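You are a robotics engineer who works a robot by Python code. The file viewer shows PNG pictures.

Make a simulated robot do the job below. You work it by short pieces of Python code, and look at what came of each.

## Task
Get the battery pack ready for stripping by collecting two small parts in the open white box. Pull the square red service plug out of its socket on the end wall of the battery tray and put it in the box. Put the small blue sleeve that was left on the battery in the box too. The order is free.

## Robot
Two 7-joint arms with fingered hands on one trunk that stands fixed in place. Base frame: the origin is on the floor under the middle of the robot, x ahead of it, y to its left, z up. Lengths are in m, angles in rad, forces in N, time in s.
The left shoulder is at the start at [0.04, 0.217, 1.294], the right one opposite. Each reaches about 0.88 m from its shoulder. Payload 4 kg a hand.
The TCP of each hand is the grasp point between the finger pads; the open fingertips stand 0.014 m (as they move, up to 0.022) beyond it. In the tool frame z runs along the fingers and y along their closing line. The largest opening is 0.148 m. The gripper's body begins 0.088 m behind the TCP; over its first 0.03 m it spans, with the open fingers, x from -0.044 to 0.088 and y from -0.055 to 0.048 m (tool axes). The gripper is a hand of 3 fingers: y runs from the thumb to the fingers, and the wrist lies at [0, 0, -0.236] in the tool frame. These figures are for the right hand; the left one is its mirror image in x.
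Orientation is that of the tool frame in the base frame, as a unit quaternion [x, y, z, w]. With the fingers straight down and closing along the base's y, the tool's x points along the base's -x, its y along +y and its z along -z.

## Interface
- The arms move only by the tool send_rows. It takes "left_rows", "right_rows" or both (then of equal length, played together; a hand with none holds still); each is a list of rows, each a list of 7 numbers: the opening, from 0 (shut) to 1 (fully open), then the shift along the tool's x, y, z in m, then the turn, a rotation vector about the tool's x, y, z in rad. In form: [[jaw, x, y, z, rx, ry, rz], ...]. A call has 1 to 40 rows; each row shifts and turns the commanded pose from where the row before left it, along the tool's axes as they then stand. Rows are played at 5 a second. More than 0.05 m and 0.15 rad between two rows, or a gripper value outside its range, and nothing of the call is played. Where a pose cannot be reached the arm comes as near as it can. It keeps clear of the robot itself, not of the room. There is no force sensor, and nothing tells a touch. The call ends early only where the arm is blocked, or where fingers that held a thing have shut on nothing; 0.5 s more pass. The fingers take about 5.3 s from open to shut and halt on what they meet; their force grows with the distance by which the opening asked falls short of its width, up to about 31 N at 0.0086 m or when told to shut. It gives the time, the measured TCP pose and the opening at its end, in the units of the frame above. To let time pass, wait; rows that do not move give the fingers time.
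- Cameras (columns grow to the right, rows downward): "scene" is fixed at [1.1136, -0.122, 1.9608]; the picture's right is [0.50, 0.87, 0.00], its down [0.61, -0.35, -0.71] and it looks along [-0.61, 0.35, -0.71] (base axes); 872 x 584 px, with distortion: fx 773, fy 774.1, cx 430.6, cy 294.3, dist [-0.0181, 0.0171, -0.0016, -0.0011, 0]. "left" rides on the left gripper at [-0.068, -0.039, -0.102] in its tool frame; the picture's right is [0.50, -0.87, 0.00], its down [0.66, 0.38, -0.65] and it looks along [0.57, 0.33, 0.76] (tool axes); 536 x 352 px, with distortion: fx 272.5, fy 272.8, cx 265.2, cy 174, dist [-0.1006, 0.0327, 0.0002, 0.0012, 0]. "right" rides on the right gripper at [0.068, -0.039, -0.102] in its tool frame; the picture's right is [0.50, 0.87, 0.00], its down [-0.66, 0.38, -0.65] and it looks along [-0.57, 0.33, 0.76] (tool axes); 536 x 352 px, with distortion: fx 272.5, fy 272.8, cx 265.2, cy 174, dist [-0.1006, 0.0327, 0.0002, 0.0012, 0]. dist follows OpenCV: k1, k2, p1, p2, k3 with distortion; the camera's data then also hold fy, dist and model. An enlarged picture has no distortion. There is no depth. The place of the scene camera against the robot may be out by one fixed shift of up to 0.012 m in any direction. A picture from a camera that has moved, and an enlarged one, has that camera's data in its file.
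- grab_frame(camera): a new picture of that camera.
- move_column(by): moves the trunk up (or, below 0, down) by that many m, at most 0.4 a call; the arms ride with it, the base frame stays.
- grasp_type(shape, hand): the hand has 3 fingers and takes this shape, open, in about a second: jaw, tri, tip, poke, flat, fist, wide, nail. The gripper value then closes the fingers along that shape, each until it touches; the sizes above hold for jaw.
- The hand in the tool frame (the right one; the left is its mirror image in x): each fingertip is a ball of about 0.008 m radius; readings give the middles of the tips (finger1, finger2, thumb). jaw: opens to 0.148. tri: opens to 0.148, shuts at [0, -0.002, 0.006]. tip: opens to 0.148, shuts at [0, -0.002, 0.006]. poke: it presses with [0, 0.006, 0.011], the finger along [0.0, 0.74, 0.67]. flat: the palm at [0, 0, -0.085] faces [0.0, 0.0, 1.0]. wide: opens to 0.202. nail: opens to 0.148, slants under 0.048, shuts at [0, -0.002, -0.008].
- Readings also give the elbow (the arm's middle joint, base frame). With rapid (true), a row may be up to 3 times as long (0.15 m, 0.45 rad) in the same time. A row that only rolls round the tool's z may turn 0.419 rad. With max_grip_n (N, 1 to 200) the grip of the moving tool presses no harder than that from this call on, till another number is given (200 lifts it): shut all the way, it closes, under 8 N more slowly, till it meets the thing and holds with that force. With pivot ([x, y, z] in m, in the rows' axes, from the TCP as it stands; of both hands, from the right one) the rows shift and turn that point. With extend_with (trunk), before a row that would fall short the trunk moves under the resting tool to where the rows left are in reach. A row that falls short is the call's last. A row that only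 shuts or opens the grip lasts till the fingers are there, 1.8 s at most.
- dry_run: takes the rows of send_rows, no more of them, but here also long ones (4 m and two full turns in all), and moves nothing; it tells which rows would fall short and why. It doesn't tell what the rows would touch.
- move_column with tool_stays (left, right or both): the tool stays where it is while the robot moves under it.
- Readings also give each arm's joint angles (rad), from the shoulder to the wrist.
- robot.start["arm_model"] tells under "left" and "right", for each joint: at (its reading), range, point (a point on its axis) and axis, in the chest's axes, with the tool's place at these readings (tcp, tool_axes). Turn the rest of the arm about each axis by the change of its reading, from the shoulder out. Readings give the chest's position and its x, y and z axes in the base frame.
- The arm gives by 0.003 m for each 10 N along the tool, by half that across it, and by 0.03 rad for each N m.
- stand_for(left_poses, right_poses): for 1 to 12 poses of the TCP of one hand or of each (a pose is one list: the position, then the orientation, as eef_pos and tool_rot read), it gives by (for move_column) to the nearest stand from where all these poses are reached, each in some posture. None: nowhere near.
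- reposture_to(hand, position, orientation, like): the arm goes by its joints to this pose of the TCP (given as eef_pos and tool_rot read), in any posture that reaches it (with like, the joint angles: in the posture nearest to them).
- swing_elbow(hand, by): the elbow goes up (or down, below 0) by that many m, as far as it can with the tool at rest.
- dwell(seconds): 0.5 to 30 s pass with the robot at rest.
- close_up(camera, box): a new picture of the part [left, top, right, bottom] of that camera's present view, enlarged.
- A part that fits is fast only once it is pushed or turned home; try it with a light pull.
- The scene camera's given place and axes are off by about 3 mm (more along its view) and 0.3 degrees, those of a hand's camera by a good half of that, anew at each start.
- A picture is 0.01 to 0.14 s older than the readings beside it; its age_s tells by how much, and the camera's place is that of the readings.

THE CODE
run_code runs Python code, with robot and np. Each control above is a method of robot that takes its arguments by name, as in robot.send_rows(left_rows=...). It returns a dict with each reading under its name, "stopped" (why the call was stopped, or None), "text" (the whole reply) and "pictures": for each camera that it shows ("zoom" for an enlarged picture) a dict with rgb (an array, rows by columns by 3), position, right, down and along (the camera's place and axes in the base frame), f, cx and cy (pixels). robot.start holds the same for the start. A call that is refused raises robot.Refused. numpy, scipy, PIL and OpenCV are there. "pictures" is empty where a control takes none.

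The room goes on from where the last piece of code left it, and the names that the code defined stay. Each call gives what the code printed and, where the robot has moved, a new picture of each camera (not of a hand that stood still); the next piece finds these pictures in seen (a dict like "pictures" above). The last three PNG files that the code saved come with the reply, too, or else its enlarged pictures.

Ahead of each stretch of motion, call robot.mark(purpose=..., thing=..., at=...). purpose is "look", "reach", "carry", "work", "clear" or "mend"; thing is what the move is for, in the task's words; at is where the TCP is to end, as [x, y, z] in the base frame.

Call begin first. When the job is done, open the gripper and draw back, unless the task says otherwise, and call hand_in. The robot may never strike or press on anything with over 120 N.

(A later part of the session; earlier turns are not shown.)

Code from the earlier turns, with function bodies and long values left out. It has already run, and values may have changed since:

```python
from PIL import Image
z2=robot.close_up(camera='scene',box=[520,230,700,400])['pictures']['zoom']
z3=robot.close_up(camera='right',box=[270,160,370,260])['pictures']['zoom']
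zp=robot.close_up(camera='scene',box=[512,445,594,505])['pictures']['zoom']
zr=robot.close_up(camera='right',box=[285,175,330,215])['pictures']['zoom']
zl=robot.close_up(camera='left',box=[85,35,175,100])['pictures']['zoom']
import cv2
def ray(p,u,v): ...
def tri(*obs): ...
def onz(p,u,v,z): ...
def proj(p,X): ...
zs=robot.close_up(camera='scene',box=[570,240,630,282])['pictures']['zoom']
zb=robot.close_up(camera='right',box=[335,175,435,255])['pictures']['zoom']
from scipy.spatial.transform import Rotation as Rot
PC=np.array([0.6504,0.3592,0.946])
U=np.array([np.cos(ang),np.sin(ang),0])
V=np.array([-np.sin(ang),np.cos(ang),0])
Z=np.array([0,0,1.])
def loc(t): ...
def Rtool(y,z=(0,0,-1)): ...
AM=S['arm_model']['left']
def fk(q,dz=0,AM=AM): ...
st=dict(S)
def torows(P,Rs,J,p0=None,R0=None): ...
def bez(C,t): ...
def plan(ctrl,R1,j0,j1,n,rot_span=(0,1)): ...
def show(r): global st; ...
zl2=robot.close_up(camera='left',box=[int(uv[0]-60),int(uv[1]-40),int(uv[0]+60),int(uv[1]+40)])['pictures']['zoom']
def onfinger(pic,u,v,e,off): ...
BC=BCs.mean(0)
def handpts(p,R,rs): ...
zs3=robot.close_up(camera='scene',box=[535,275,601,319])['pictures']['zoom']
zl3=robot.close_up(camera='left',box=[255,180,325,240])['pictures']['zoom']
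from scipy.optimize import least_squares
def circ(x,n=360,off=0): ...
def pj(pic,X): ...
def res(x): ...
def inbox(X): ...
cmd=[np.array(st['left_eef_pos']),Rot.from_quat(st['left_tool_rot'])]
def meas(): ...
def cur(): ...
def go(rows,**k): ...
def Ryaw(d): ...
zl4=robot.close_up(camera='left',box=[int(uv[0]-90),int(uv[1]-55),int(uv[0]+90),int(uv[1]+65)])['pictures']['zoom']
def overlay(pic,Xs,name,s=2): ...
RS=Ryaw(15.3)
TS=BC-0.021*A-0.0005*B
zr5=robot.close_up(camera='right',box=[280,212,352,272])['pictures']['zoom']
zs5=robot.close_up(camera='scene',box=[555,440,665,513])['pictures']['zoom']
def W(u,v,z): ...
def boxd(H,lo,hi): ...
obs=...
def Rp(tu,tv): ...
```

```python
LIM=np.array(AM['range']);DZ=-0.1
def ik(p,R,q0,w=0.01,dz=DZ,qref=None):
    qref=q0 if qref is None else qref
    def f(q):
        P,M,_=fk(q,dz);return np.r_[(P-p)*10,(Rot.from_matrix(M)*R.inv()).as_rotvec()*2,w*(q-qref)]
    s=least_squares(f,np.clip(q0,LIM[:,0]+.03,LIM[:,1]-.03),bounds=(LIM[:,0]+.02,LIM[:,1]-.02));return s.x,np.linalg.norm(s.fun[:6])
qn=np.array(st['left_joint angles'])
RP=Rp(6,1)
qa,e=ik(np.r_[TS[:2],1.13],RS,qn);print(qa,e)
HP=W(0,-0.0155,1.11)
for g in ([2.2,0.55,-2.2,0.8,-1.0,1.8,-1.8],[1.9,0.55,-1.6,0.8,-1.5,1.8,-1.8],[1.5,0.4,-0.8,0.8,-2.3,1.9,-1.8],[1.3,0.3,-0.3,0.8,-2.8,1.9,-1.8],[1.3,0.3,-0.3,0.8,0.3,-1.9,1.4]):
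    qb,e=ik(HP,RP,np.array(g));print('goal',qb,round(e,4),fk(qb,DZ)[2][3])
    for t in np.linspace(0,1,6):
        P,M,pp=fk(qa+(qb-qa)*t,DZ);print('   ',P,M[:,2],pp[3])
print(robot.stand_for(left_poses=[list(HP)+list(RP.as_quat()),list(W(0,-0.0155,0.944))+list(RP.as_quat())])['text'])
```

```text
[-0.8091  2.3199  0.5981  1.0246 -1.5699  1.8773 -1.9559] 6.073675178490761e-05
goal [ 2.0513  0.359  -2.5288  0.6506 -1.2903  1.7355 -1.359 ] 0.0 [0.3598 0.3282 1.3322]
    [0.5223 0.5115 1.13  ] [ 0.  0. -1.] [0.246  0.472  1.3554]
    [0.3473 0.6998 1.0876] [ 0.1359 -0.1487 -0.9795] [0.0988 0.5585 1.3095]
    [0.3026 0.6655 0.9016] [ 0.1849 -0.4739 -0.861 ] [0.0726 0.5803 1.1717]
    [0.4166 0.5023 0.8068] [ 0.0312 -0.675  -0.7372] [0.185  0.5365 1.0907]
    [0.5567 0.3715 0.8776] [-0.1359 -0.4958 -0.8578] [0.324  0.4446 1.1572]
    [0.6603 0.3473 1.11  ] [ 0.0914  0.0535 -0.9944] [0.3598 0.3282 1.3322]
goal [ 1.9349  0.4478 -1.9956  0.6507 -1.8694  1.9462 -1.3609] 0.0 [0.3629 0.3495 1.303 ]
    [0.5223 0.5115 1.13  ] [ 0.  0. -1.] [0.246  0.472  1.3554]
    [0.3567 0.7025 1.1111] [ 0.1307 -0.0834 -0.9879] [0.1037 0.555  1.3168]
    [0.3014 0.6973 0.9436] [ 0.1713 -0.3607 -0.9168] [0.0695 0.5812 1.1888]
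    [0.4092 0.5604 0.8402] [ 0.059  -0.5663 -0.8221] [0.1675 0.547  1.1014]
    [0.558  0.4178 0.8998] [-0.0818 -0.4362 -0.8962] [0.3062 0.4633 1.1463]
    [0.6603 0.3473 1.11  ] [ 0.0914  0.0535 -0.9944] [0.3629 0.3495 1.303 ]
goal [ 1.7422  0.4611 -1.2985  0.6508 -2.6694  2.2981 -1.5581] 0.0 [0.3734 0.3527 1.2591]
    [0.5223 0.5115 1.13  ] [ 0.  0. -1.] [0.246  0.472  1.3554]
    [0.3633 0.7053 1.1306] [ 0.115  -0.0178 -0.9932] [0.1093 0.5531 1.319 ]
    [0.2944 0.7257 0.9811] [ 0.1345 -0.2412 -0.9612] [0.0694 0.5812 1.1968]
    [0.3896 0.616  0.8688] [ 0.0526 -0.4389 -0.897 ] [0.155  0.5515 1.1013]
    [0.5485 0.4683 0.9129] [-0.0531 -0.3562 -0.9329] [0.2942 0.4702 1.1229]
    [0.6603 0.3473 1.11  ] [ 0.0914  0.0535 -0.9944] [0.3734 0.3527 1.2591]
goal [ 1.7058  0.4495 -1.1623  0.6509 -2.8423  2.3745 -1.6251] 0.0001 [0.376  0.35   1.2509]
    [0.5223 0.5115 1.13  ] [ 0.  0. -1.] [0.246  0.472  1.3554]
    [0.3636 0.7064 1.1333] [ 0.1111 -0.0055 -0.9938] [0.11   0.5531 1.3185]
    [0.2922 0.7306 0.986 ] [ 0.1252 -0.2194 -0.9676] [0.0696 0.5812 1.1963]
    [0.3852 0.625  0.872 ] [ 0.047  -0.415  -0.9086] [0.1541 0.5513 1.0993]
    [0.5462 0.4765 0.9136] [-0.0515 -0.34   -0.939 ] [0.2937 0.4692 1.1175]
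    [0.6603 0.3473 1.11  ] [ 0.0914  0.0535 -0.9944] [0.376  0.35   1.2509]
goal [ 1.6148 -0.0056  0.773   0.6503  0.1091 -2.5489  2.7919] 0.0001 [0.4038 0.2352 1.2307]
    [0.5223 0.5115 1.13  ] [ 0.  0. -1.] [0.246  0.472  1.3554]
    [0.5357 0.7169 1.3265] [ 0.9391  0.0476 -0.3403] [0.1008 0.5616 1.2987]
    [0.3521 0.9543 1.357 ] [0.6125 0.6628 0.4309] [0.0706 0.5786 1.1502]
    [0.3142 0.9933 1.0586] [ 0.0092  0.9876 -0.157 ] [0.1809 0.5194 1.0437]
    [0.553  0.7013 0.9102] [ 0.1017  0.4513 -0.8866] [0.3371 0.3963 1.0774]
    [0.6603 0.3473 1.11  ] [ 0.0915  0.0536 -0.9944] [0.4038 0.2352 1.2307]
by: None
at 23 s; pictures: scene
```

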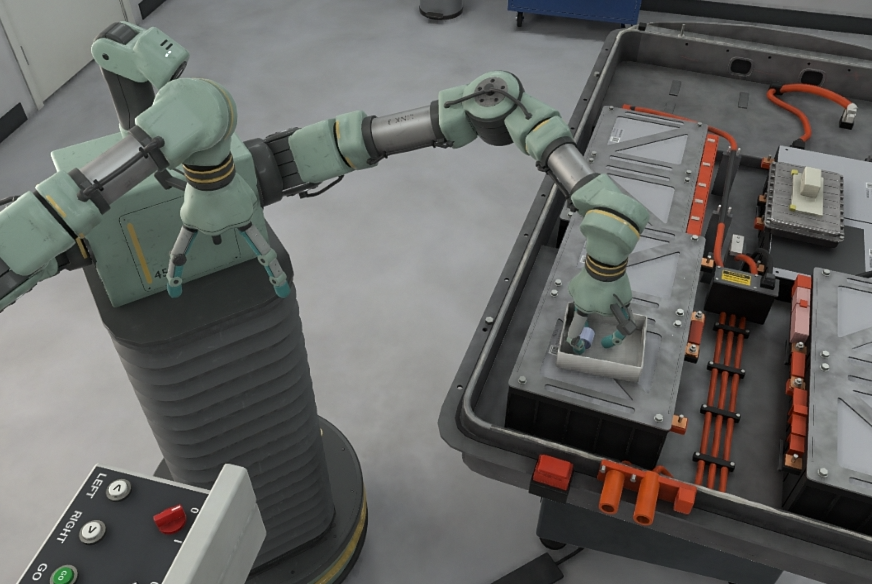

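```python
def segd(P,a,b):
    t=np.clip((P-a)@(b-a)/max((b-a)@(b-a),1e-9),0,1);return np.linalg.norm(P-a-t*(b-a))
qs0=np.array([0.017,1.997,0.36,1.881,-1.819,2.2,-1.905])
out=[]
for pa in ([0.45,0.50,1.18],[0.40,0.50,1.16],[0.34,0.48,1.14],[0.30,0.46,1.12],[0.34,0.48,1.2],[0.28,0.45,1.16]):
  pa=np.array(pa)
  for lean in (0,20):
    Ra=Rtool(V,-Z+np.array([1,0,0])*np.tan(np.radians(lean)))
    fr=np.clip((pa[0]-0.236*np.sin(np.radians(lean))-0.326)/0.2,0,1)
    qa,e=ik(pa,Ra,qs0+(qn-qs0)*fr)
    best=[]
    for pb in ([0.62,0.35,1.16],[0.55,0.36,1.16],[0.48,0.38,1.16],[0.42,0.40,1.16],[0.36,0.43,1.16],[0.48,0.33,1.10],[0.42,0.36,1.10]):
        pb=np.array(pb)
        for g in ([2.2,0.8,-1.9,1.4,-1.6,2,-1.6],[1.8,0.9,-1.3,1.5,-2,2.1,-1.6],[1.3,0.9,-0.7,1.6,-2.2,2.3,-1.8],[0.9,1.0,-0.3,1.7,-2.3,2.4,-1.8]):
            qb,e=ik(pb,Rp(15,5),np.array(g))
            if e>0.01: continue
            T_=[fk(qa+(qb-qa)*t,DZ)[0] for t in np.linspace(0,1,11)]
            best.append((round(min(pa[2],pb[2])-min(P[2] for P in T_),3),round(max(segd(P,pa,pb) for P in T_),3),pb,qb.round(2)))
    best.sort(key=lambda b:b[0])
    print(pa,lean,qa.round(2))
    for b in [b for b in best if b[0]<0.05][-3:] or best[:1]: print('    ',*b)
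```

```text
[0.45 0.5  1.18] 0 [-0.5   2.21  0.52  1.33 -1.68  2.   -1.44]
     0.047 0.153 [0.36 0.43 1.16] [ 1.71  1.35 -0.99  2.11 -2.68  2.83 -1.4 ]
     0.047 0.153 [0.36 0.43 1.16] [ 1.7   1.35 -0.97  2.11 -2.7   2.84 -1.41]
[0.45 0.5  1.18] 20 [-0.29  1.94  0.59  1.66 -1.83  1.77 -1.17]
     0.038 0.123 [0.42 0.36 1.1 ] [ 1.4   1.1  -0.84  2.15 -2.84  2.8  -1.18]
     0.041 0.093 [0.36 0.43 1.16] [ 2.03  1.38 -1.37  2.11 -2.44  2.58 -1.19]
     0.044 0.104 [0.42 0.36 1.1 ] [ 2.21  1.18 -1.88  2.15 -2.13  1.98 -0.61]
[0.4  0.5  1.16] 0 [-0.33  2.06  0.46  1.57 -1.79  2.03 -1.34]
     0.048 0.11 [0.36 0.43 1.16] [ 1.71  1.35 -0.99  2.11 -2.68  2.83 -1.4 ]
     0.048 0.12 [0.42 0.36 1.1 ] [ 1.45  1.12 -0.91  2.15 -2.73  2.68 -1.08]
     0.048 0.123 [0.42 0.36 1.1 ] [ 1.4   1.1  -0.84  2.15 -2.84  2.8  -1.18]
[0.4  0.5  1.16] 20 [-0.03  1.77  0.47  1.85 -2.    1.94 -1.17]
     0.038 0.05 [0.36 0.43 1.16] [ 2.03  1.38 -1.37  2.11 -2.44  2.58 -1.19]
     0.045 0.049 [0.36 0.43 1.16] [ 2.5   1.37 -1.91  2.11 -2.24  2.35 -1.05]
     0.048 0.084 [0.48 0.33 1.1 ] [ 1.75  1.02 -1.35  1.96 -2.44  2.27 -0.79]
[0.34 0.48 1.14] 0 [-0.09  1.89  0.38  1.85 -1.94  2.17 -1.24]
     0.044 0.051 [0.36 0.43 1.16] [ 2.5   1.37 -1.91  2.11 -2.24  2.35 -1.05]
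     0.044 0.072 [0.42 0.36 1.1 ] [ 1.76  1.19 -1.32  2.15 -2.39  2.31 -0.8 ]
     0.049 0.053 [0.42 0.4  1.16] [ 1.68  1.17 -1.01  1.99 -2.8   2.84 -1.38]
[0.34 0.48 1.14] 20 [ 0.68  1.82 -0.26  2.09 -1.91  1.85 -1.05]
     0.041 0.052 [0.48 0.38 1.16] [ 1.72  1.03 -1.11  1.81 -2.75  2.68 -1.29]
     0.044 0.056 [0.42 0.4  1.16] [ 2.4   1.2  -1.93  1.99 -2.13  2.13 -0.88]
     0.045 0.055 [0.48 0.38 1.16] [ 1.94  1.07 -1.43  1.81 -2.42  2.36 -1.04]
[0.3  0.46 1.12] 0 [ 0.11  1.75  0.3   2.05 -2.08  2.34 -1.2 ]
     0.043 0.061 [0.48 0.38 1.16] [ 1.68  1.02 -1.06  1.81 -2.84  2.77 -1.37]
     0.044 0.054 [0.42 0.36 1.1 ] [ 2.21  1.18 -1.88  2.15 -2.13  1.98 -0.61]
     0.047 0.063 [0.48 0.38 1.16] [ 1.94  1.07 -1.43  1.81 -2.42  2.36 -1.04]
[0.3  0.46 1.12] 20 [ 0.83  1.98 -0.5   2.26 -1.76  1.61 -0.92]
     0.042 0.068 [0.55 0.36 1.16] [ 1.91  0.89 -1.47  1.55 -2.42  2.26 -1.07]
     0.047 0.068 [0.48 0.38 1.16] [ 2.3   1.04 -1.94  1.81 -2.07  2.   -0.84]
     0.047 0.056 [0.48 0.33 1.1 ] [ 2.12  1.01 -1.87  1.96 -2.11  1.89 -0.58]
[0.34 0.48 1.2 ] 0 [-0.06  2.02  0.39  1.73 -1.86  2.24 -1.36]
     0.035 0.087 [0.36 0.43 1.16] [ 1.71  1.35 -0.99  2.11 -2.68  2.83 -1.4 ]
     0.041 0.089 [0.36 0.43 1.16] [ 2.03  1.38 -1.37  2.11 -2.44  2.58 -1.19]
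     0.043 0.107 [0.42 0.36 1.1 ] [ 2.21  1.18 -1.88  2.15 -2.13  1.98 -0.61]
[0.34 0.48 1.2 ] 20 [ 0.25  1.72  0.44  1.97 -2.14  2.3  -1.27]
     0.044 0.07 [0.48 0.38 1.16] [ 1.72  1.03 -1.11  1.81 -2.75  2.68 -1.29]
     0.045 0.066 [0.48 0.38 1.16] [ 1.94  1.07 -1.43  1.81 -2.42  2.36 -1.04]
     0.045 0.071 [0.48 0.38 1.16] [ 1.68  1.02 -1.06  1.81 -2.84  2.77 -1.37]
[0.28 0.45 1.16] 0 [ 0.21  1.82  0.3   2.05 -2.02  2.42 -1.23]
     0.038 0.04 [0.36 0.43 1.16] [ 2.03  1.38 -1.37  2.11 -2.44  2.58 -1.19]
     0.044 0.071 [0.48 0.33 1.1 ] [ 2.12  1.01 -1.87  1.96 -2.11  1.89 -0.58]
     0.047 0.047 [0.36 0.43 1.16] [ 2.5   1.37 -1.91  2.11 -2.24  2.35 -1.05]
[0.28 0.45 1.16] 20 [ 0.89  1.96 -0.37  2.25 -1.76  1.84 -0.99]
     0.047 0.052 [0.48 0.38 1.16] [ 1.94  1.07 -1.43  1.81 -2.42  2.36 -1.04]
     0.047 0.047 [0.36 0.43 1.16] [ 2.5   1.37 -1.91  2.11 -2.24  2.35 -1.05]
     0.048 0.083 [0.62 0.35 1.16] [ 1.73  0.68 -1.17  1.2  -2.81  2.45 -1.39]
at 23 s; pictures: none, as the robot has not moved
```

```python
JO=0.076/0.148
pa=np.array([0.41,0.49,1.17]);Ra=Rtool(V,-Z+np.array([1,0,0])*np.tan(np.radians(20)))
robot.mark(purpose='clear',thing='small blue sleeve',at=list(pa))
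p,R=cur()
P,Rs,J=plan([np.r_[p[:2],1.10],np.r_[p[:2],1.14],np.r_[p[:2],1.17],pa],Ra,0,0,14,rot_span=(0.2,1))
J=np.interp(np.arange(14),[4,13],[0.038/0.148,JO])
print(np.array(P))
rows=torows(P,Rs,J)
d=robot.dry_run(left_rows=rows);print(d['text'])
if 'every row is in reach' in d['text']: r=go(rows)
```

```text
[[0.5223 0.5115 1.0402]
 [0.5223 0.5115 1.049 ]
 [0.5223 0.5115 1.0626]
 [0.5221 0.5115 1.08  ]
 [0.5215 0.5114 1.1002]
 [0.5186 0.5108 1.1221]
 [0.5097 0.5091 1.1431]
 [0.4922 0.5057 1.1574]
 [0.4717 0.5018 1.1646]
 [0.4521 0.4981 1.1679]
 [0.4351 0.4948 1.1693]
 [0.4218 0.4923 1.1699]
 [0.4131 0.4906 1.17  ]
 [0.41   0.49   1.17  ]]
every row is in reach
left fingertips at the last pose, as now bent (base frame): [[0.42, 0.514, 1.17], [0.386, 0.487, 1.156], [0.427, 0.469, 1.172]]
stopped None
clock: 26.2
left_eef_pos: [0.4072, 0.4906, 1.1697]
left_tool_rot: [-0.321, 0.931, -0.058, 0.162]
left_gripper_width: 0.0754
left_shape: jaw
left_fingertips: [[-0.0389, 0.0228, 0.0053], [0.038, 0.0233, 0.0063], [-0.0002, -0.0468, 0.0056]]
left_joint angles: [-0.066, 1.831, 0.49, 1.845, -1.936, 1.901, -1.133]
left_elbow: [0.0733, 0.5668, 1.3001]
left joints allow a turn about the tool's z of: [1.92, -4.189]
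trunk travel left (down, up): [-0.363, 0.142]
chest position: [0.0042, 0.0028, 1.1922]
chest axes: [[1.0, 0.0, -0.0032], [0.0, 1.0, -0.0022], [0.0032, 0.0022, 1.0]]
cmd [0.41 0.49 1.17] err [-0.0028  0.0006 -0.0003] [-0.0039  0.0031 -0.0009]
at 26 s; pictures: scene, left
```

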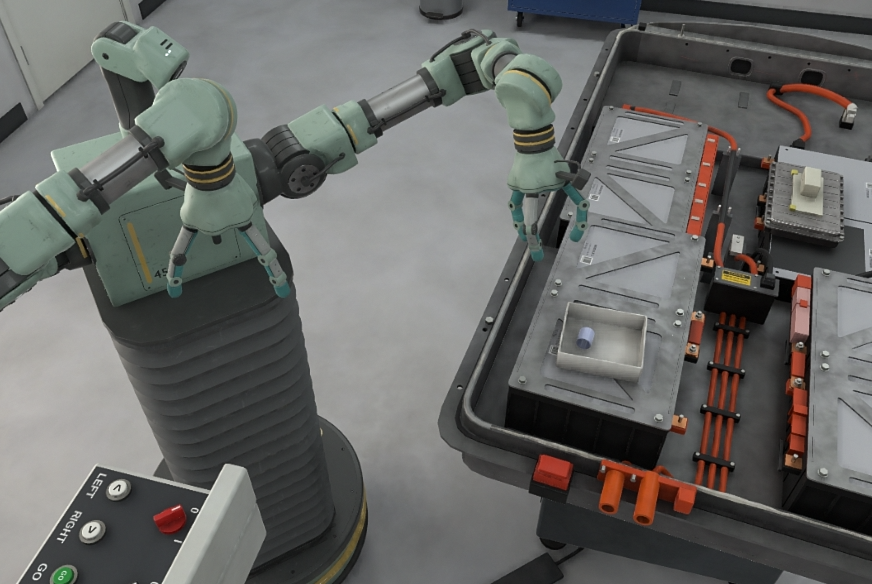

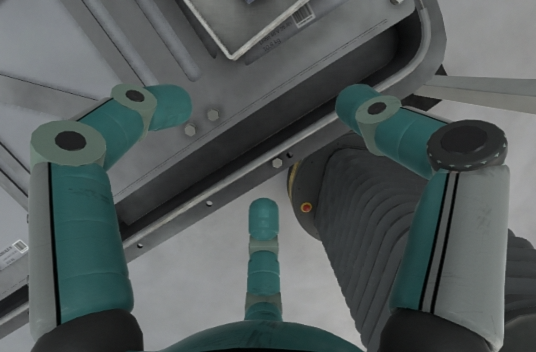

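```python
Rb=Rp(15,5)
for pb in ([0.62,0.35,1.15],[0.55,0.35,1.15],[0.50,0.34,1.13],[0.46,0.36,1.13],[0.42,0.38,1.14],[0.38,0.42,1.16]):
    qb,e=ik(np.array(pb),Rb,np.array([1.95,0.85,-1.6,1.4,-2.0,2.0,-1.2]))
    robot.mark(purpose='reach',thing='square red service plug',at=pb)
    try:
        r=robot.reposture_to(hand='left',position=pb,orientation=[float(a) for a in Rb.as_quat()],like=[float(a) for a in qb])
        print('like',qb);show(r);cmd[:]=[np.array(pb),Rb] if not r['stopped'] else meas();break
    except robot.Refused as ex:
        print(pb,'refused',ex)
```

```text
like [ 1.979   0.7157 -1.7066  1.2233 -2.1947  1.9879 -1.0583]
stopped None
clock: 31.1
left_eef_pos: [0.6201, 0.3498, 1.1504]
left_tool_rot: [-0.333, 0.933, 0.007, 0.135]
left_gripper_width: 0.0755
left_shape: jaw
left_fingertips: [[-0.0389, 0.0228, 0.0053], [0.038, 0.0233, 0.0063], [-0.0002, -0.0468, 0.0056]]
left_joint angles: [2.002, 0.724, -1.724, 1.251, -2.18, 1.988, -1.04]
left_elbow: [0.3106, 0.4332, 1.3098]
trunk travel left (down, up): [-0.363, 0.142]
chest position: [0.0059, 0.0021, 1.1917]
chest axes: [[1.0, 0.0, -0.0044], [0.0, 1.0, -0.0012], [0.0044, 0.0012, 1.0]]
at 31 s; pictures: scene, left
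```

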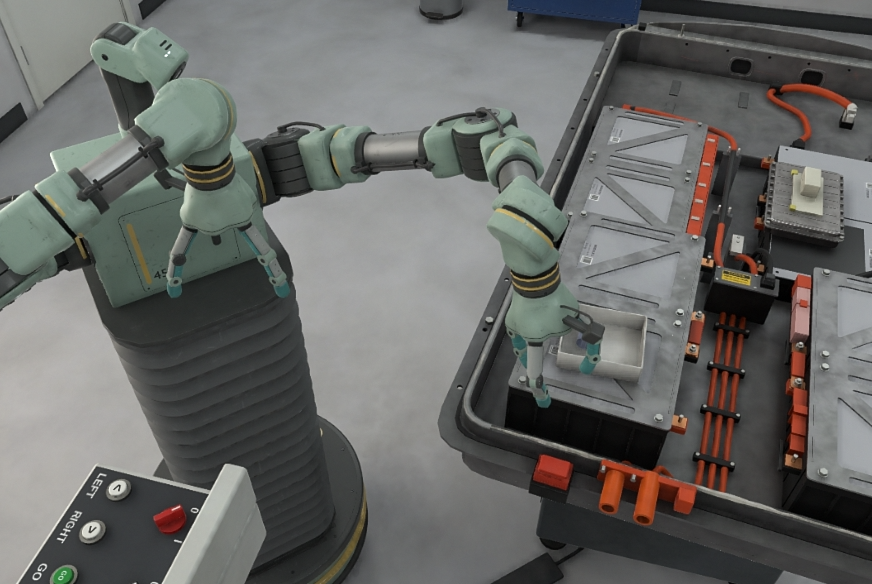

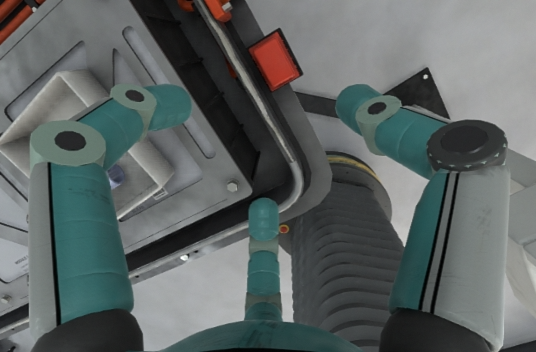

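```python
def rect(u0,u1,v0,v1,z,n=12):
    C=[W(u0,v0,z),W(u1,v0,z),W(u1,v1,z),W(u0,v1,z)]
    return [X for i in range(4) for X in np.linspace(C[i],C[(i+1)%4],n)]
model=rect(-.026,.026,-.0183,.0172,.9467)+rect(.064,.12,.0175,.028,.966)+list(np.linspace(W(-.08,.027,.957),W(.06,.027,.957),30))
zl6=robot.close_up(camera='left',box=[190,0,340,110])['pictures']['zoom']
overlay(zl6,model,'ov.png')
for tu,tv in ((2,0),(3,0),(4,0),(5,0),(6,0),(7,0)):
    Rr=Rp(tu,tv)
    rows=torows([W(0,-0.016,1.0),W(0,-0.016,0.944),W(0,-0.016,1.0),W(-0.01,0.0,1.06),W(-0.02,0.05,1.11),np.r_[BC[:2],1.11],np.r_[BC[:2],1.06]],[Rr]*7,[JO]*7)
    print(tu,tv,robot.dry_run(left_rows=rows)['text'].split('\n')[0])
```

```text
2 0 every row is in reach
3 0 every row is in reach
4 0 every row is in reach
5 0 every row is in reach
6 0 every row is in reach
7 0 every row is in reach
at 31 s; pictures: scene, ov.png
```

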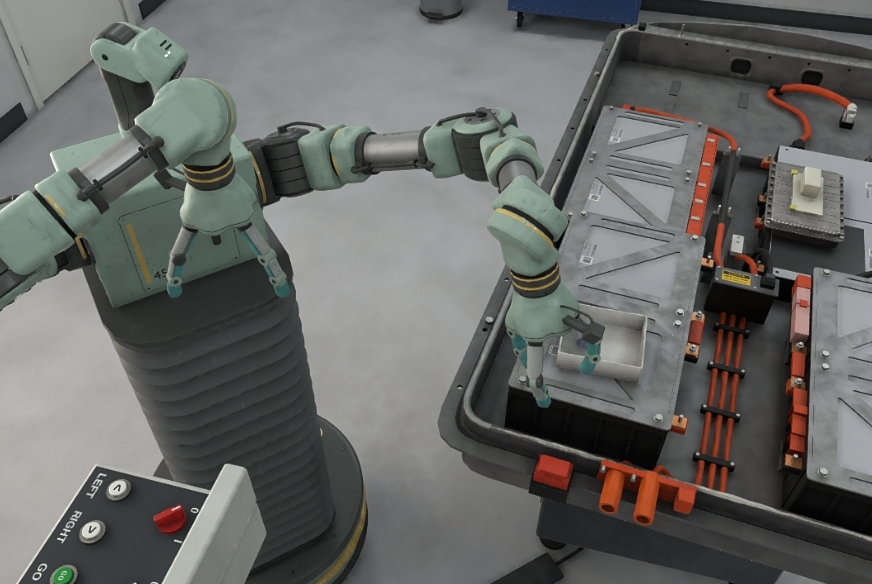

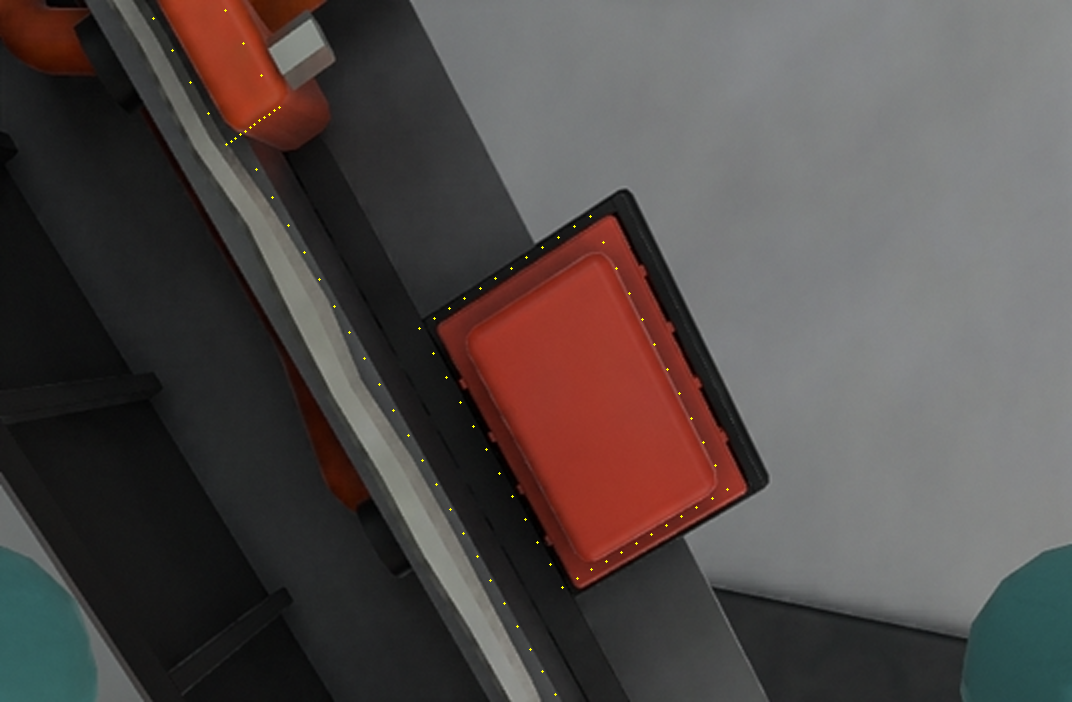

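```python
RP=Rp(4,0)
robot.mark(purpose='reach',thing='square red service plug',at=list(W(-0.001,-0.018,0.944)))
rows=torows(*plan([W(-0.001,-0.018,1.09),W(-0.001,-0.018,0.988)],RP,JO,JO,10,rot_span=(0.1,0.95)))
d=robot.dry_run(left_rows=rows);print(d['text'])
if 'every row is in reach' in d['text']:
    r=go(rows)
    zl7=robot.close_up(camera='left',box=[130,40,350,190])['pictures']['zoom']
    overlay(zl7,model,'ov.png')
    zs7=robot.close_up(camera='scene',box=[480,400,640,510])['pictures']['zoom']
    p,R=meas();overlay(zs7,model+[p+R.apply(t) for t in st['left_fingertips']],'ov2.png',1)
```

```text
every row is in reach
left fingertips at the last pose, as now bent (base frame): [[0.677, 0.388, 0.985], [0.617, 0.338, 0.979], [0.691, 0.31, 0.982]]
stopped None
clock: 33.5
left_eef_pos: [0.6617, 0.3455, 0.9879]
left_tool_rot: [-0.339, 0.94, 0.011, 0.033]
left_gripper_width: 0.0755
left_shape: jaw
left_fingertips: [[-0.0389, 0.0228, 0.0053], [0.038, 0.0233, 0.0063], [-0.0002, -0.0468, 0.0056]]
left_joint angles: [1.682, 0.539, -1.728, 0.817, -2.07, 1.841, -1.19]
left_elbow: [0.3672, 0.3764, 1.2246]
left joints allow a turn about the tool's z of: [1.745, -4.363]
trunk travel left (down, up): [-0.363, 0.142]
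chest position: [0.0064, 0.0023, 1.1917]
chest axes: [[1.0, 0.0, -0.0049], [0.0, 1.0, -0.0014], [0.0049, 0.0014, 1.0]]
cmd [0.6612 0.3447 0.988 ] err [ 0.0005  0.0008 -0.0001] [-0.0015 -0.0009 -0.0025]
at 34 s; pictures: scene, left, ov.png, ov2.png
```

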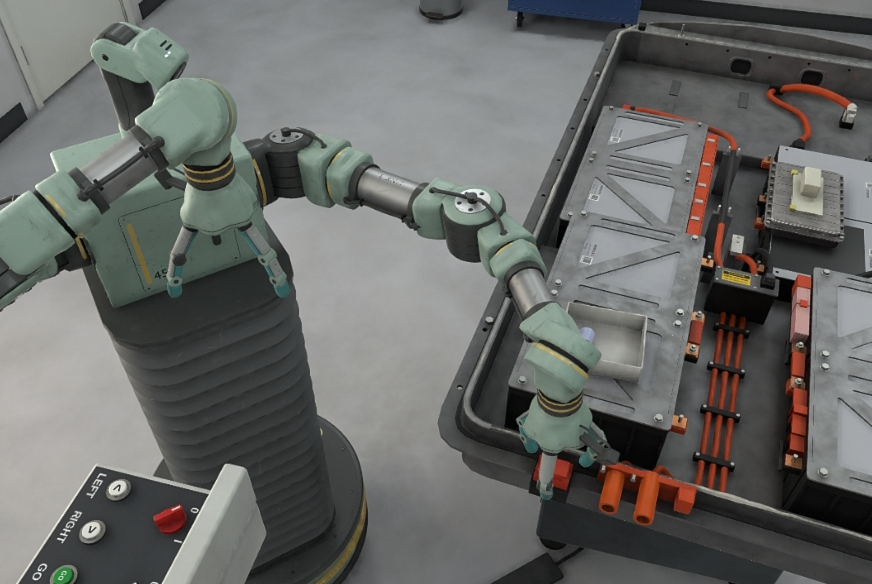

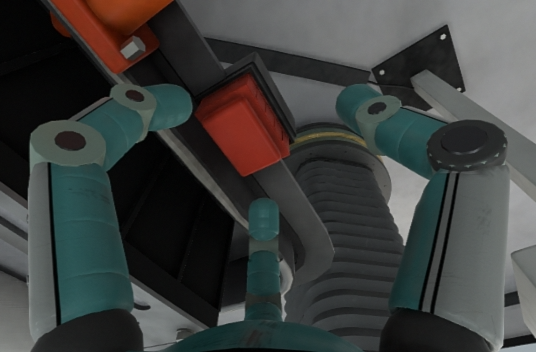

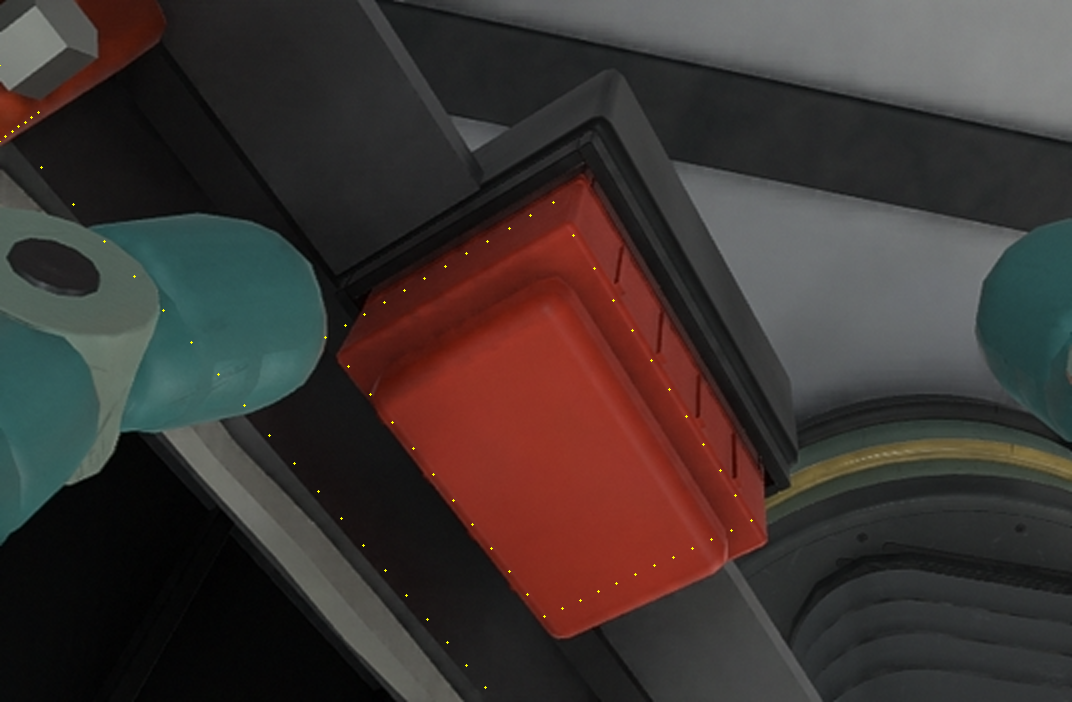

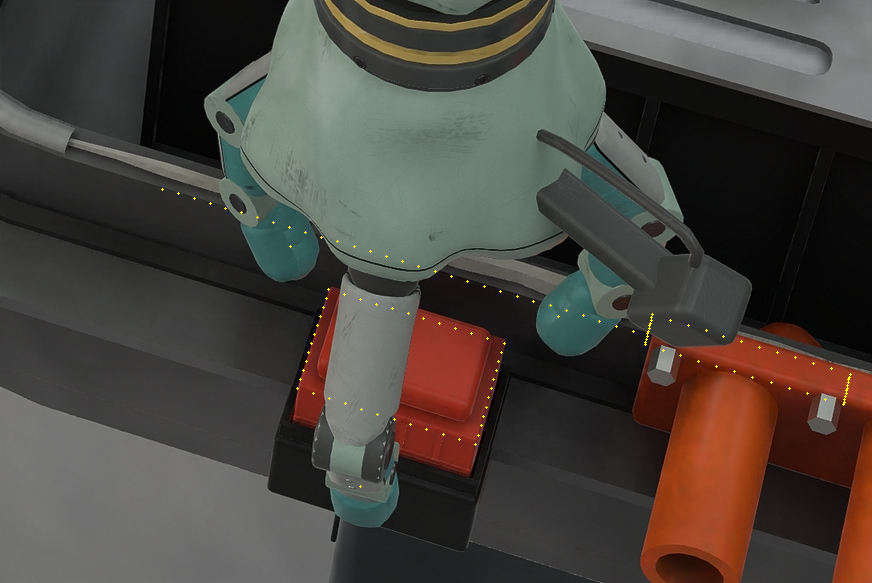

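```python
Image.fromarray(cv2.resize(zl7['rgb'],None,fx=2,fy=2,interpolation=cv2.INTER_CUBIC)).save('a.png')
p,R=meas()
tips=[p+R.apply(t) for t in st['left_fingertips']]
print([proj(zs7,t) for t in tips],[proj(seen['left'],t) for t in tips],zs7['f'])
zpc=dict(zp);zpc['position']=zp['position']-0.003*zp['down']
for nm,a_,b_,c_ in (('nl',(254,272),(747,490),(768,541)),('nr',(584,371),(613,214),(568,223)),('fr',(631,186),(436,326),(336,355))):
    b_=np.array(b_)/2;c_=np.array(c_)/2
    print(nm,loc(tri((zl6,*b_),(zl7,*c_))),loc(tri((zpc,*a_),(zl7,*c_))),loc(tri((zp,*a_),(zl7,*c_))))
print('socket rim nr',loc(tri((zpc,581,450),(zl7,589/2,135/2))))
print('flange low',loc(tri((zl6,329/2,122/2),(zl7,166/2,35/2))))
for z in (0.955,0.958,0.961):
    print('wall',loc((onz(zl7,350/2,560/2,z),0))[0],loc((onz(zl7,40/2,180/2,z),0))[0],loc((onz(zl6,440/2,470/2,z),0))[0])
```

```text
[array([557.9899, 315.9126]), array([290.0814, 246.1613]), array([359.7234, 485.8007])] [array([173.04  , 109.1727]), array([260.7822, 209.5403]), array([354.0814, 105.8143])] 4072.8
nl (array([-0.0272, -0.0209,  0.9525]), [0.0006, 0.0006]) (array([-0.0253, -0.0207,  0.9561]), [0.0007, 0.0007]) (array([-0.0253, -0.0214,  0.9542]), [0.0007, 0.0007])
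nr (array([ 0.0242, -0.0213,  0.9546]), [0.0008, 0.0008]) (array([ 0.0263, -0.0223,  0.9609]), [0.0, 0.0]) (array([ 0.0261, -0.0216,  0.9558]), [0.0012, 0.0012])
fr (array([0.0246, 0.0138, 0.9536]), [0.0004, 0.0004]) (array([0.0262, 0.0109, 0.9616]), [0.0009, 0.0009]) (array([0.0262, 0.0116, 0.9577]), [0.0005, 0.0005])
socket rim nr (array([ 0.0292, -0.0254,  0.9438]), [0.0006, 0.0006])
flange low (array([0.0633, 0.0149, 0.9347]), [0.0003, 0.0003])
wall [-0.      0.0315  0.955 ] [0.0589 0.0294 0.955 ] [0.0036 0.0253 0.955 ]
wall [0.0013 0.0296 0.958 ] [0.0589 0.0275 0.958 ] [0.0036 0.0249 0.958 ]
wall [0.0025 0.0277 0.961 ] [0.0589 0.0257 0.961 ] [0.0037 0.0245 0.961 ]
at 34 s; pictures: a.png
```

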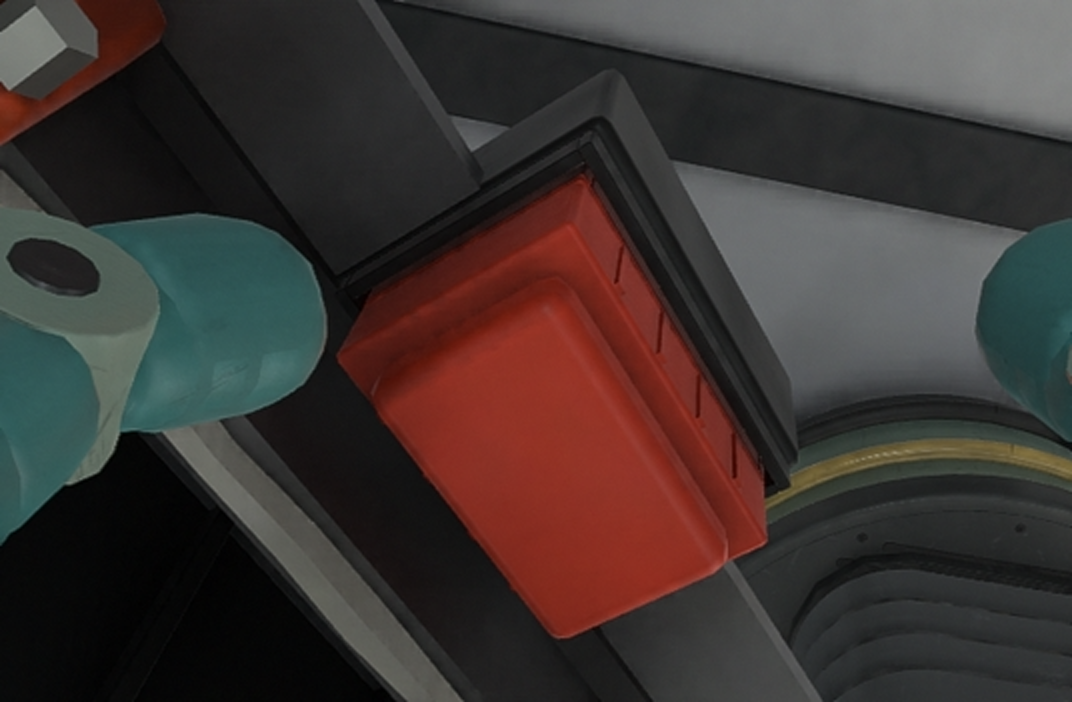

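```python
h=lambda u,v:(u/2-.25,v/2-.25)
tracks={
'sl':[(zs,394,235),(zl,232,187),(zl2,270,173)],
'tt':[(zs,232,533),(zl,320,45),(zl2,489,53)],
'bc1':[(zs,188,213),(zl,379,281),(zl2,221,298)],
'b1':[(zs3,256,221),(zl3,315,184),(zl4,*h(637,471))],
'b2':[(zs3,308,83),(zl3,232,279),(zl4,*h(512,628))],
'nl':[(zp,254,272),(zr,205,175),(zr5,200,81),(zl6,*h(747,490)),(zl7,*h(767,541))],
'nr':[(zp,584,371),(zr,218,290),(zr5,208,155),(zl6,*h(613,214)),(zl7,*h(571,222))],
'fr':[(zp,631,186),(zr,333,278),(zr5,291,147),(zl6,*h(436,326)),(zl7,*h(336,355))],
'fl':[(zp,311,93),(zr,325,163),(zr5,287,74),(zl6,*h(580,590))],
'sock_nr':[(zp,581,450),(zl7,*h(589,135))],
'plugbase_nr':[(zp,568,437),(zl7,*h(586,175))],
'fl_low':[(zs5,334,315),(zr5,288,160),(z3,247,175),(zl6,*h(329,122)),(zl7,*h(166,35))],
'stud':[(zs5,377,246),(zr5,282,239),(z3,243,214),(zl6,*h(323,37)),(zl7,*h(72,20))],
'bx1':[(z2,258,420),(zb,208,171)],'bx2':[(z2,547,472),(zb,209,305)],'bx3':[(z2,292,246),(zb,434,134),(zl4,*h(643,105))],'bx4':[(z2,564,294),(zb,407,277)],
'mb':[(z2,133,510),(z3,368,121),(zr5,525,120)],
}
known=[(zs7,566,324,tips[0]),(zs7,291,253,tips[1]),(zs7,364,495,tips[2]),(seen['left'],172,106,tips[0]),(seen['left'],264,213,tips[1]),(seen['left'],357,105,tips[2])]
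def camid(p):
    if p['position'][2]>1.9: return 0
    return 1 if p['position'][1]<0.1 else 2
poses=sorted({tuple(o[0]['position']) for t in tracks.values() for o in t if camid(o[0])}|{tuple(seen['left']['position'])})
names=list(tracks)
def corr(p,x):
    c=x[6*camid(p):6*camid(p)+6].copy()
    if tuple(p['position']) in poses: k=18+6*poses.index(tuple(p['position']));c+=x[k:k+6]
    M=np.c_[p['right'],p['down'],p['along']];M2=M@Rot.from_rotvec(c[3:]).as_matrix()
    q=dict(p);q.update(position=p['position']+M@c[:3],right=M2[:,0],down=M2[:,1],along=M2[:,2]);return q
N0=18+6*len(poses)
sig=np.r_[[.005,.005,.007,.005,.005,.005],[.0018,.0018,.0025,.003,.003,.003]*2,[.0004]*0,np.tile([.0005]*3+[.0015]*3,len(poses))]
def rs(x):
    o=list(x[:N0]/sig)
    def one(p,u,v,X,s):
        q=corr(p,x);dd=(X-q['position'])@q['along'];return list((proj(q,X)-[u,v])/q['f']*dd/s)
    for i,n in enumerate(names):
        for p,u,v in tracks[n]: o+=one(p,u,v,x[N0+3*i:N0+3*i+3],0.0008 if camid(p)==1 else 0.0005)
    for p,u,v,X in known: o+=one(p,u,v,X,0.001)
    return o
x0=np.r_[np.zeros(N0),np.concatenate([tri(*tracks[n])[0] for n in names])]
f=least_squares(rs,x0,loss='soft_l1',x_scale=0.001);xb=f.x
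sd=np.sqrt(np.diag(np.linalg.inv(f.jac.T@f.jac)))
print(f.cost,len(f.fun),xb[:18].reshape(3,6))
for i,n in enumerate(names): X=xb[N0+3*i:N0+3*i+3];print(n,X,loc((X,0))[0],sd[N0+3*i:N0+3*i+3])
```

```text
19.143821966487096 198 [[-0.0003  0.0004  0.0028  0.0025  0.0012  0.0077]
 [ 0.0002  0.0011  0.0005 -0.0032 -0.0001 -0.001 ]
 [-0.0009  0.0004  0.0007  0.0003 -0.0015  0.0005]]
sl [0.3833 0.6381 1.0445] [-0.0267  0.3853  1.0445] [0.001  0.0009 0.0015]
tt [0.3959 0.6064 1.0183] [-0.0373  0.3528  1.0183] [0.0009 0.0009 0.0015]
bc1 [0.3431 0.6411 1.0159] [-0.0557  0.4133  1.0159] [0.001  0.0009 0.0016]
b1 [0.4002 0.5345 1.0249] [-0.08    0.2949  1.0249] [0.0016 0.001  0.002 ]
b2 [0.3827 0.5562 1.0249] [-0.0796  0.3227  1.0249] [0.0019 0.0013 0.0022]
nl [0.6417 0.3274 0.9516] [-0.027  -0.0189  0.9516] [0.0008 0.0006 0.0014]
nr [0.6815 0.36   0.9522] [ 0.0244 -0.0193  0.9522] [0.0008 0.0007 0.0015]
fr [0.6591 0.3874 0.9518] [0.0247 0.0161 0.9518] [0.0008 0.0007 0.0015]
fl [0.6193 0.3544 0.9521] [-0.0269  0.0162  0.9521] [0.0009 0.0007 0.0015]
sock_nr [0.6861 0.3597 0.9359] [ 0.0277 -0.0225  0.9359] [0.0012 0.0008 0.0026]
plugbase_nr [0.682  0.3597 0.9349] [ 0.0245 -0.0198  0.9349] [0.0011 0.0008 0.0023]
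fl_low [0.6888 0.4134 0.931 ] [0.0642 0.0171 0.931 ] [0.0008 0.0008 0.0018]
stud [0.6978 0.4091 0.9685] [0.0683 0.008  0.9685] [0.0007 0.0008 0.0016]
bx1 [0.5327 0.4402 1.0528] [-0.0386  0.1375  1.0528] [0.0011 0.0011 0.0016]
bx2 [0.6225 0.5308 1.0537] [0.0884 0.1497 1.0537] [0.0009 0.0012 0.0016]
bx3 [0.4527 0.5209 1.0526] [-0.0484  0.2508  1.0526] [0.001  0.001  0.0015]
bx4 [0.5435 0.6106 1.0536] [0.0788 0.2616 1.0536] [0.0011 0.0014 0.0017]
mb [0.5299 0.3759 1.0252] [-0.0819  0.0899  1.0252] [0.001  0.0009 0.0015]
at 34 s; pictures: none, as the robot has not moved
```

```python
TP=W(-0.002,-0.0177,0.950)
robot.mark(purpose='reach',thing='square red service plug',at=list(TP))
JG=0.050/0.148
rows=torows(*plan([TP],RP,JO,JO,6))+[[JG,0,0,0,0,0,0]]
r=go(rows,max_grip_n=200)
zl8=robot.close_up(camera='left',box=[100,60,380,250])['pictures']['zoom']
zs8=robot.close_up(camera='scene',box=[490,420,625,510])['pictures']['zoom']
zr8=robot.close_up(camera='right',box=[275,205,355,265])['pictures']['zoom']
```

```text
stopped None
clock: 36.4
left_eef_pos: [0.6619, 0.3417, 0.9519]
left_tool_rot: [-0.337, 0.941, 0.011, 0.031]
left_gripper_width: 0.0514
left_shape: jaw
left_fingertips: [[-0.0325, 0.0177, 0.0077], [0.0316, 0.0181, 0.0061], [0.0, -0.0362, 0.0069]]
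left_joint angles: [1.616, 0.543, -1.712, 0.829, -2.07, 1.772, -1.145]
left_elbow: [0.367, 0.3767, 1.2042]
left joints allow a turn about the tool's z of: [1.745, -4.363]
trunk travel left (down, up): [-0.363, 0.142]
chest position: [0.0057, 0.0013, 1.192]
chest axes: [[1.0, -0.0007, -0.0048], [0.0007, 1.0, -0.0007], [0.0048, 0.0007, 1.0]]
cmd [0.6602 0.3443 0.95  ] err [ 0.0017 -0.0026  0.0019] [-0.0027  0.003  -0.0069]
at 36 s; pictures: scene, left, 144_zoom.png, 145_zoom.png, 146_zoom.png
```

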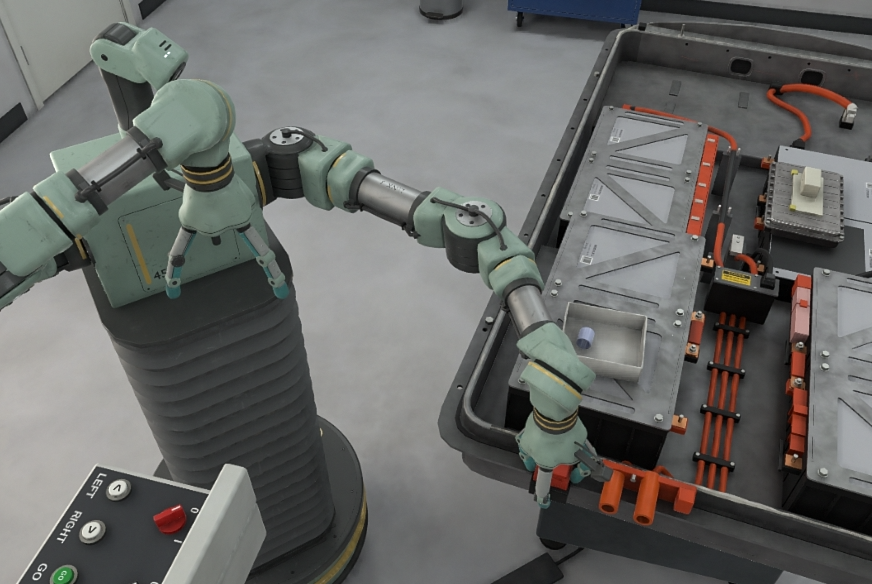

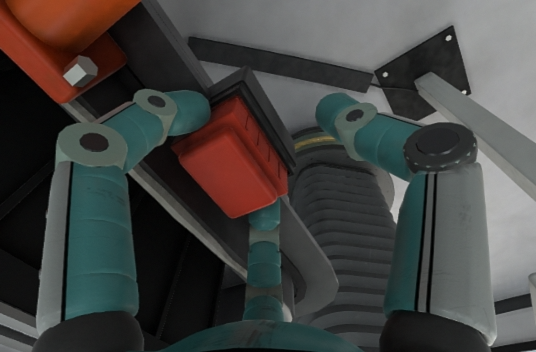

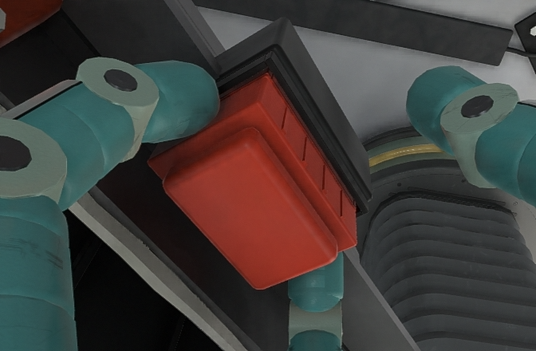

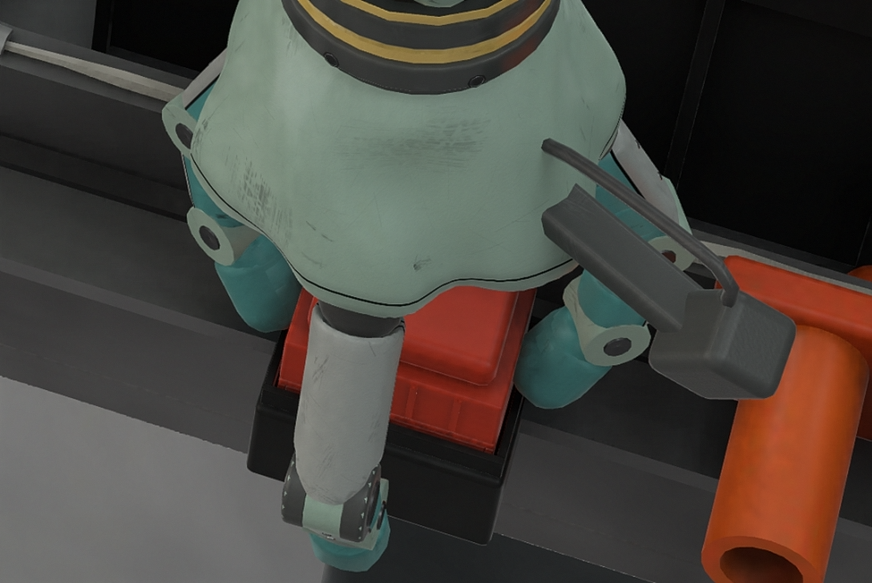

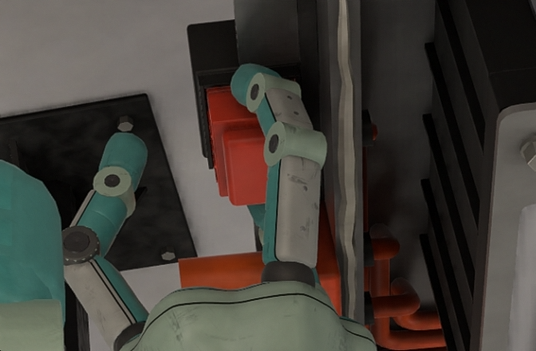

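```python
JG=0.040/0.148
p,R=cur();p1=p+np.array([0.001,-0.0016,0])
robot.mark(purpose='work',thing='square red service plug',at=list(p1+[0,0,0.05]))
rows=[[JG,0,0,0,0,0,0]]+torows([p1+[0,0,dz] for dz in (0.002,0.005,0.009,0.013,0.016)],[RP]*5,[JG]*5)
r=go(rows)
zl9=robot.close_up(camera='left',box=[100,60,380,250])['pictures']['zoom']
zs9=robot.close_up(camera='scene',box=[490,420,625,510])['pictures']['zoom']
zr9=robot.close_up(camera='right',box=[275,205,355,265])['pictures']['zoom']
```

```text
stopped None
clock: 38.6
left_eef_pos: [0.66, 0.3425, 0.9662]
left_tool_rot: [-0.338, 0.94, 0.011, 0.033]
left_gripper_width: 0.0437
left_shape: jaw
left_fingertips: [[-0.029, 0.0113, 0.0057], [0.0281, 0.0111, 0.0047], [0.0002, -0.0195, 0.0018]]
left_joint angles: [1.644, 0.546, -1.719, 0.84, -2.068, 1.792, -1.148]
left_elbow: [0.3652, 0.3825, 1.211]
left joints allow a turn about the tool's z of: [1.745, -4.363]
trunk travel left (down, up): [-0.363, 0.142]
chest position: [0.0055, 0.0018, 1.1909]
chest axes: [[1.0, -0.0005, -0.0045], [0.0005, 1.0, -0.0014], [0.0045, 0.0014, 1.0]]
cmd [0.6612 0.3427 0.966 ] err [-0.0012 -0.0002  0.0002] [-0.0014 -0.0009 -0.0043]
at 39 s; pictures: scene, left, 149_zoom.png, 150_zoom.png, 151_zoom.png
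```

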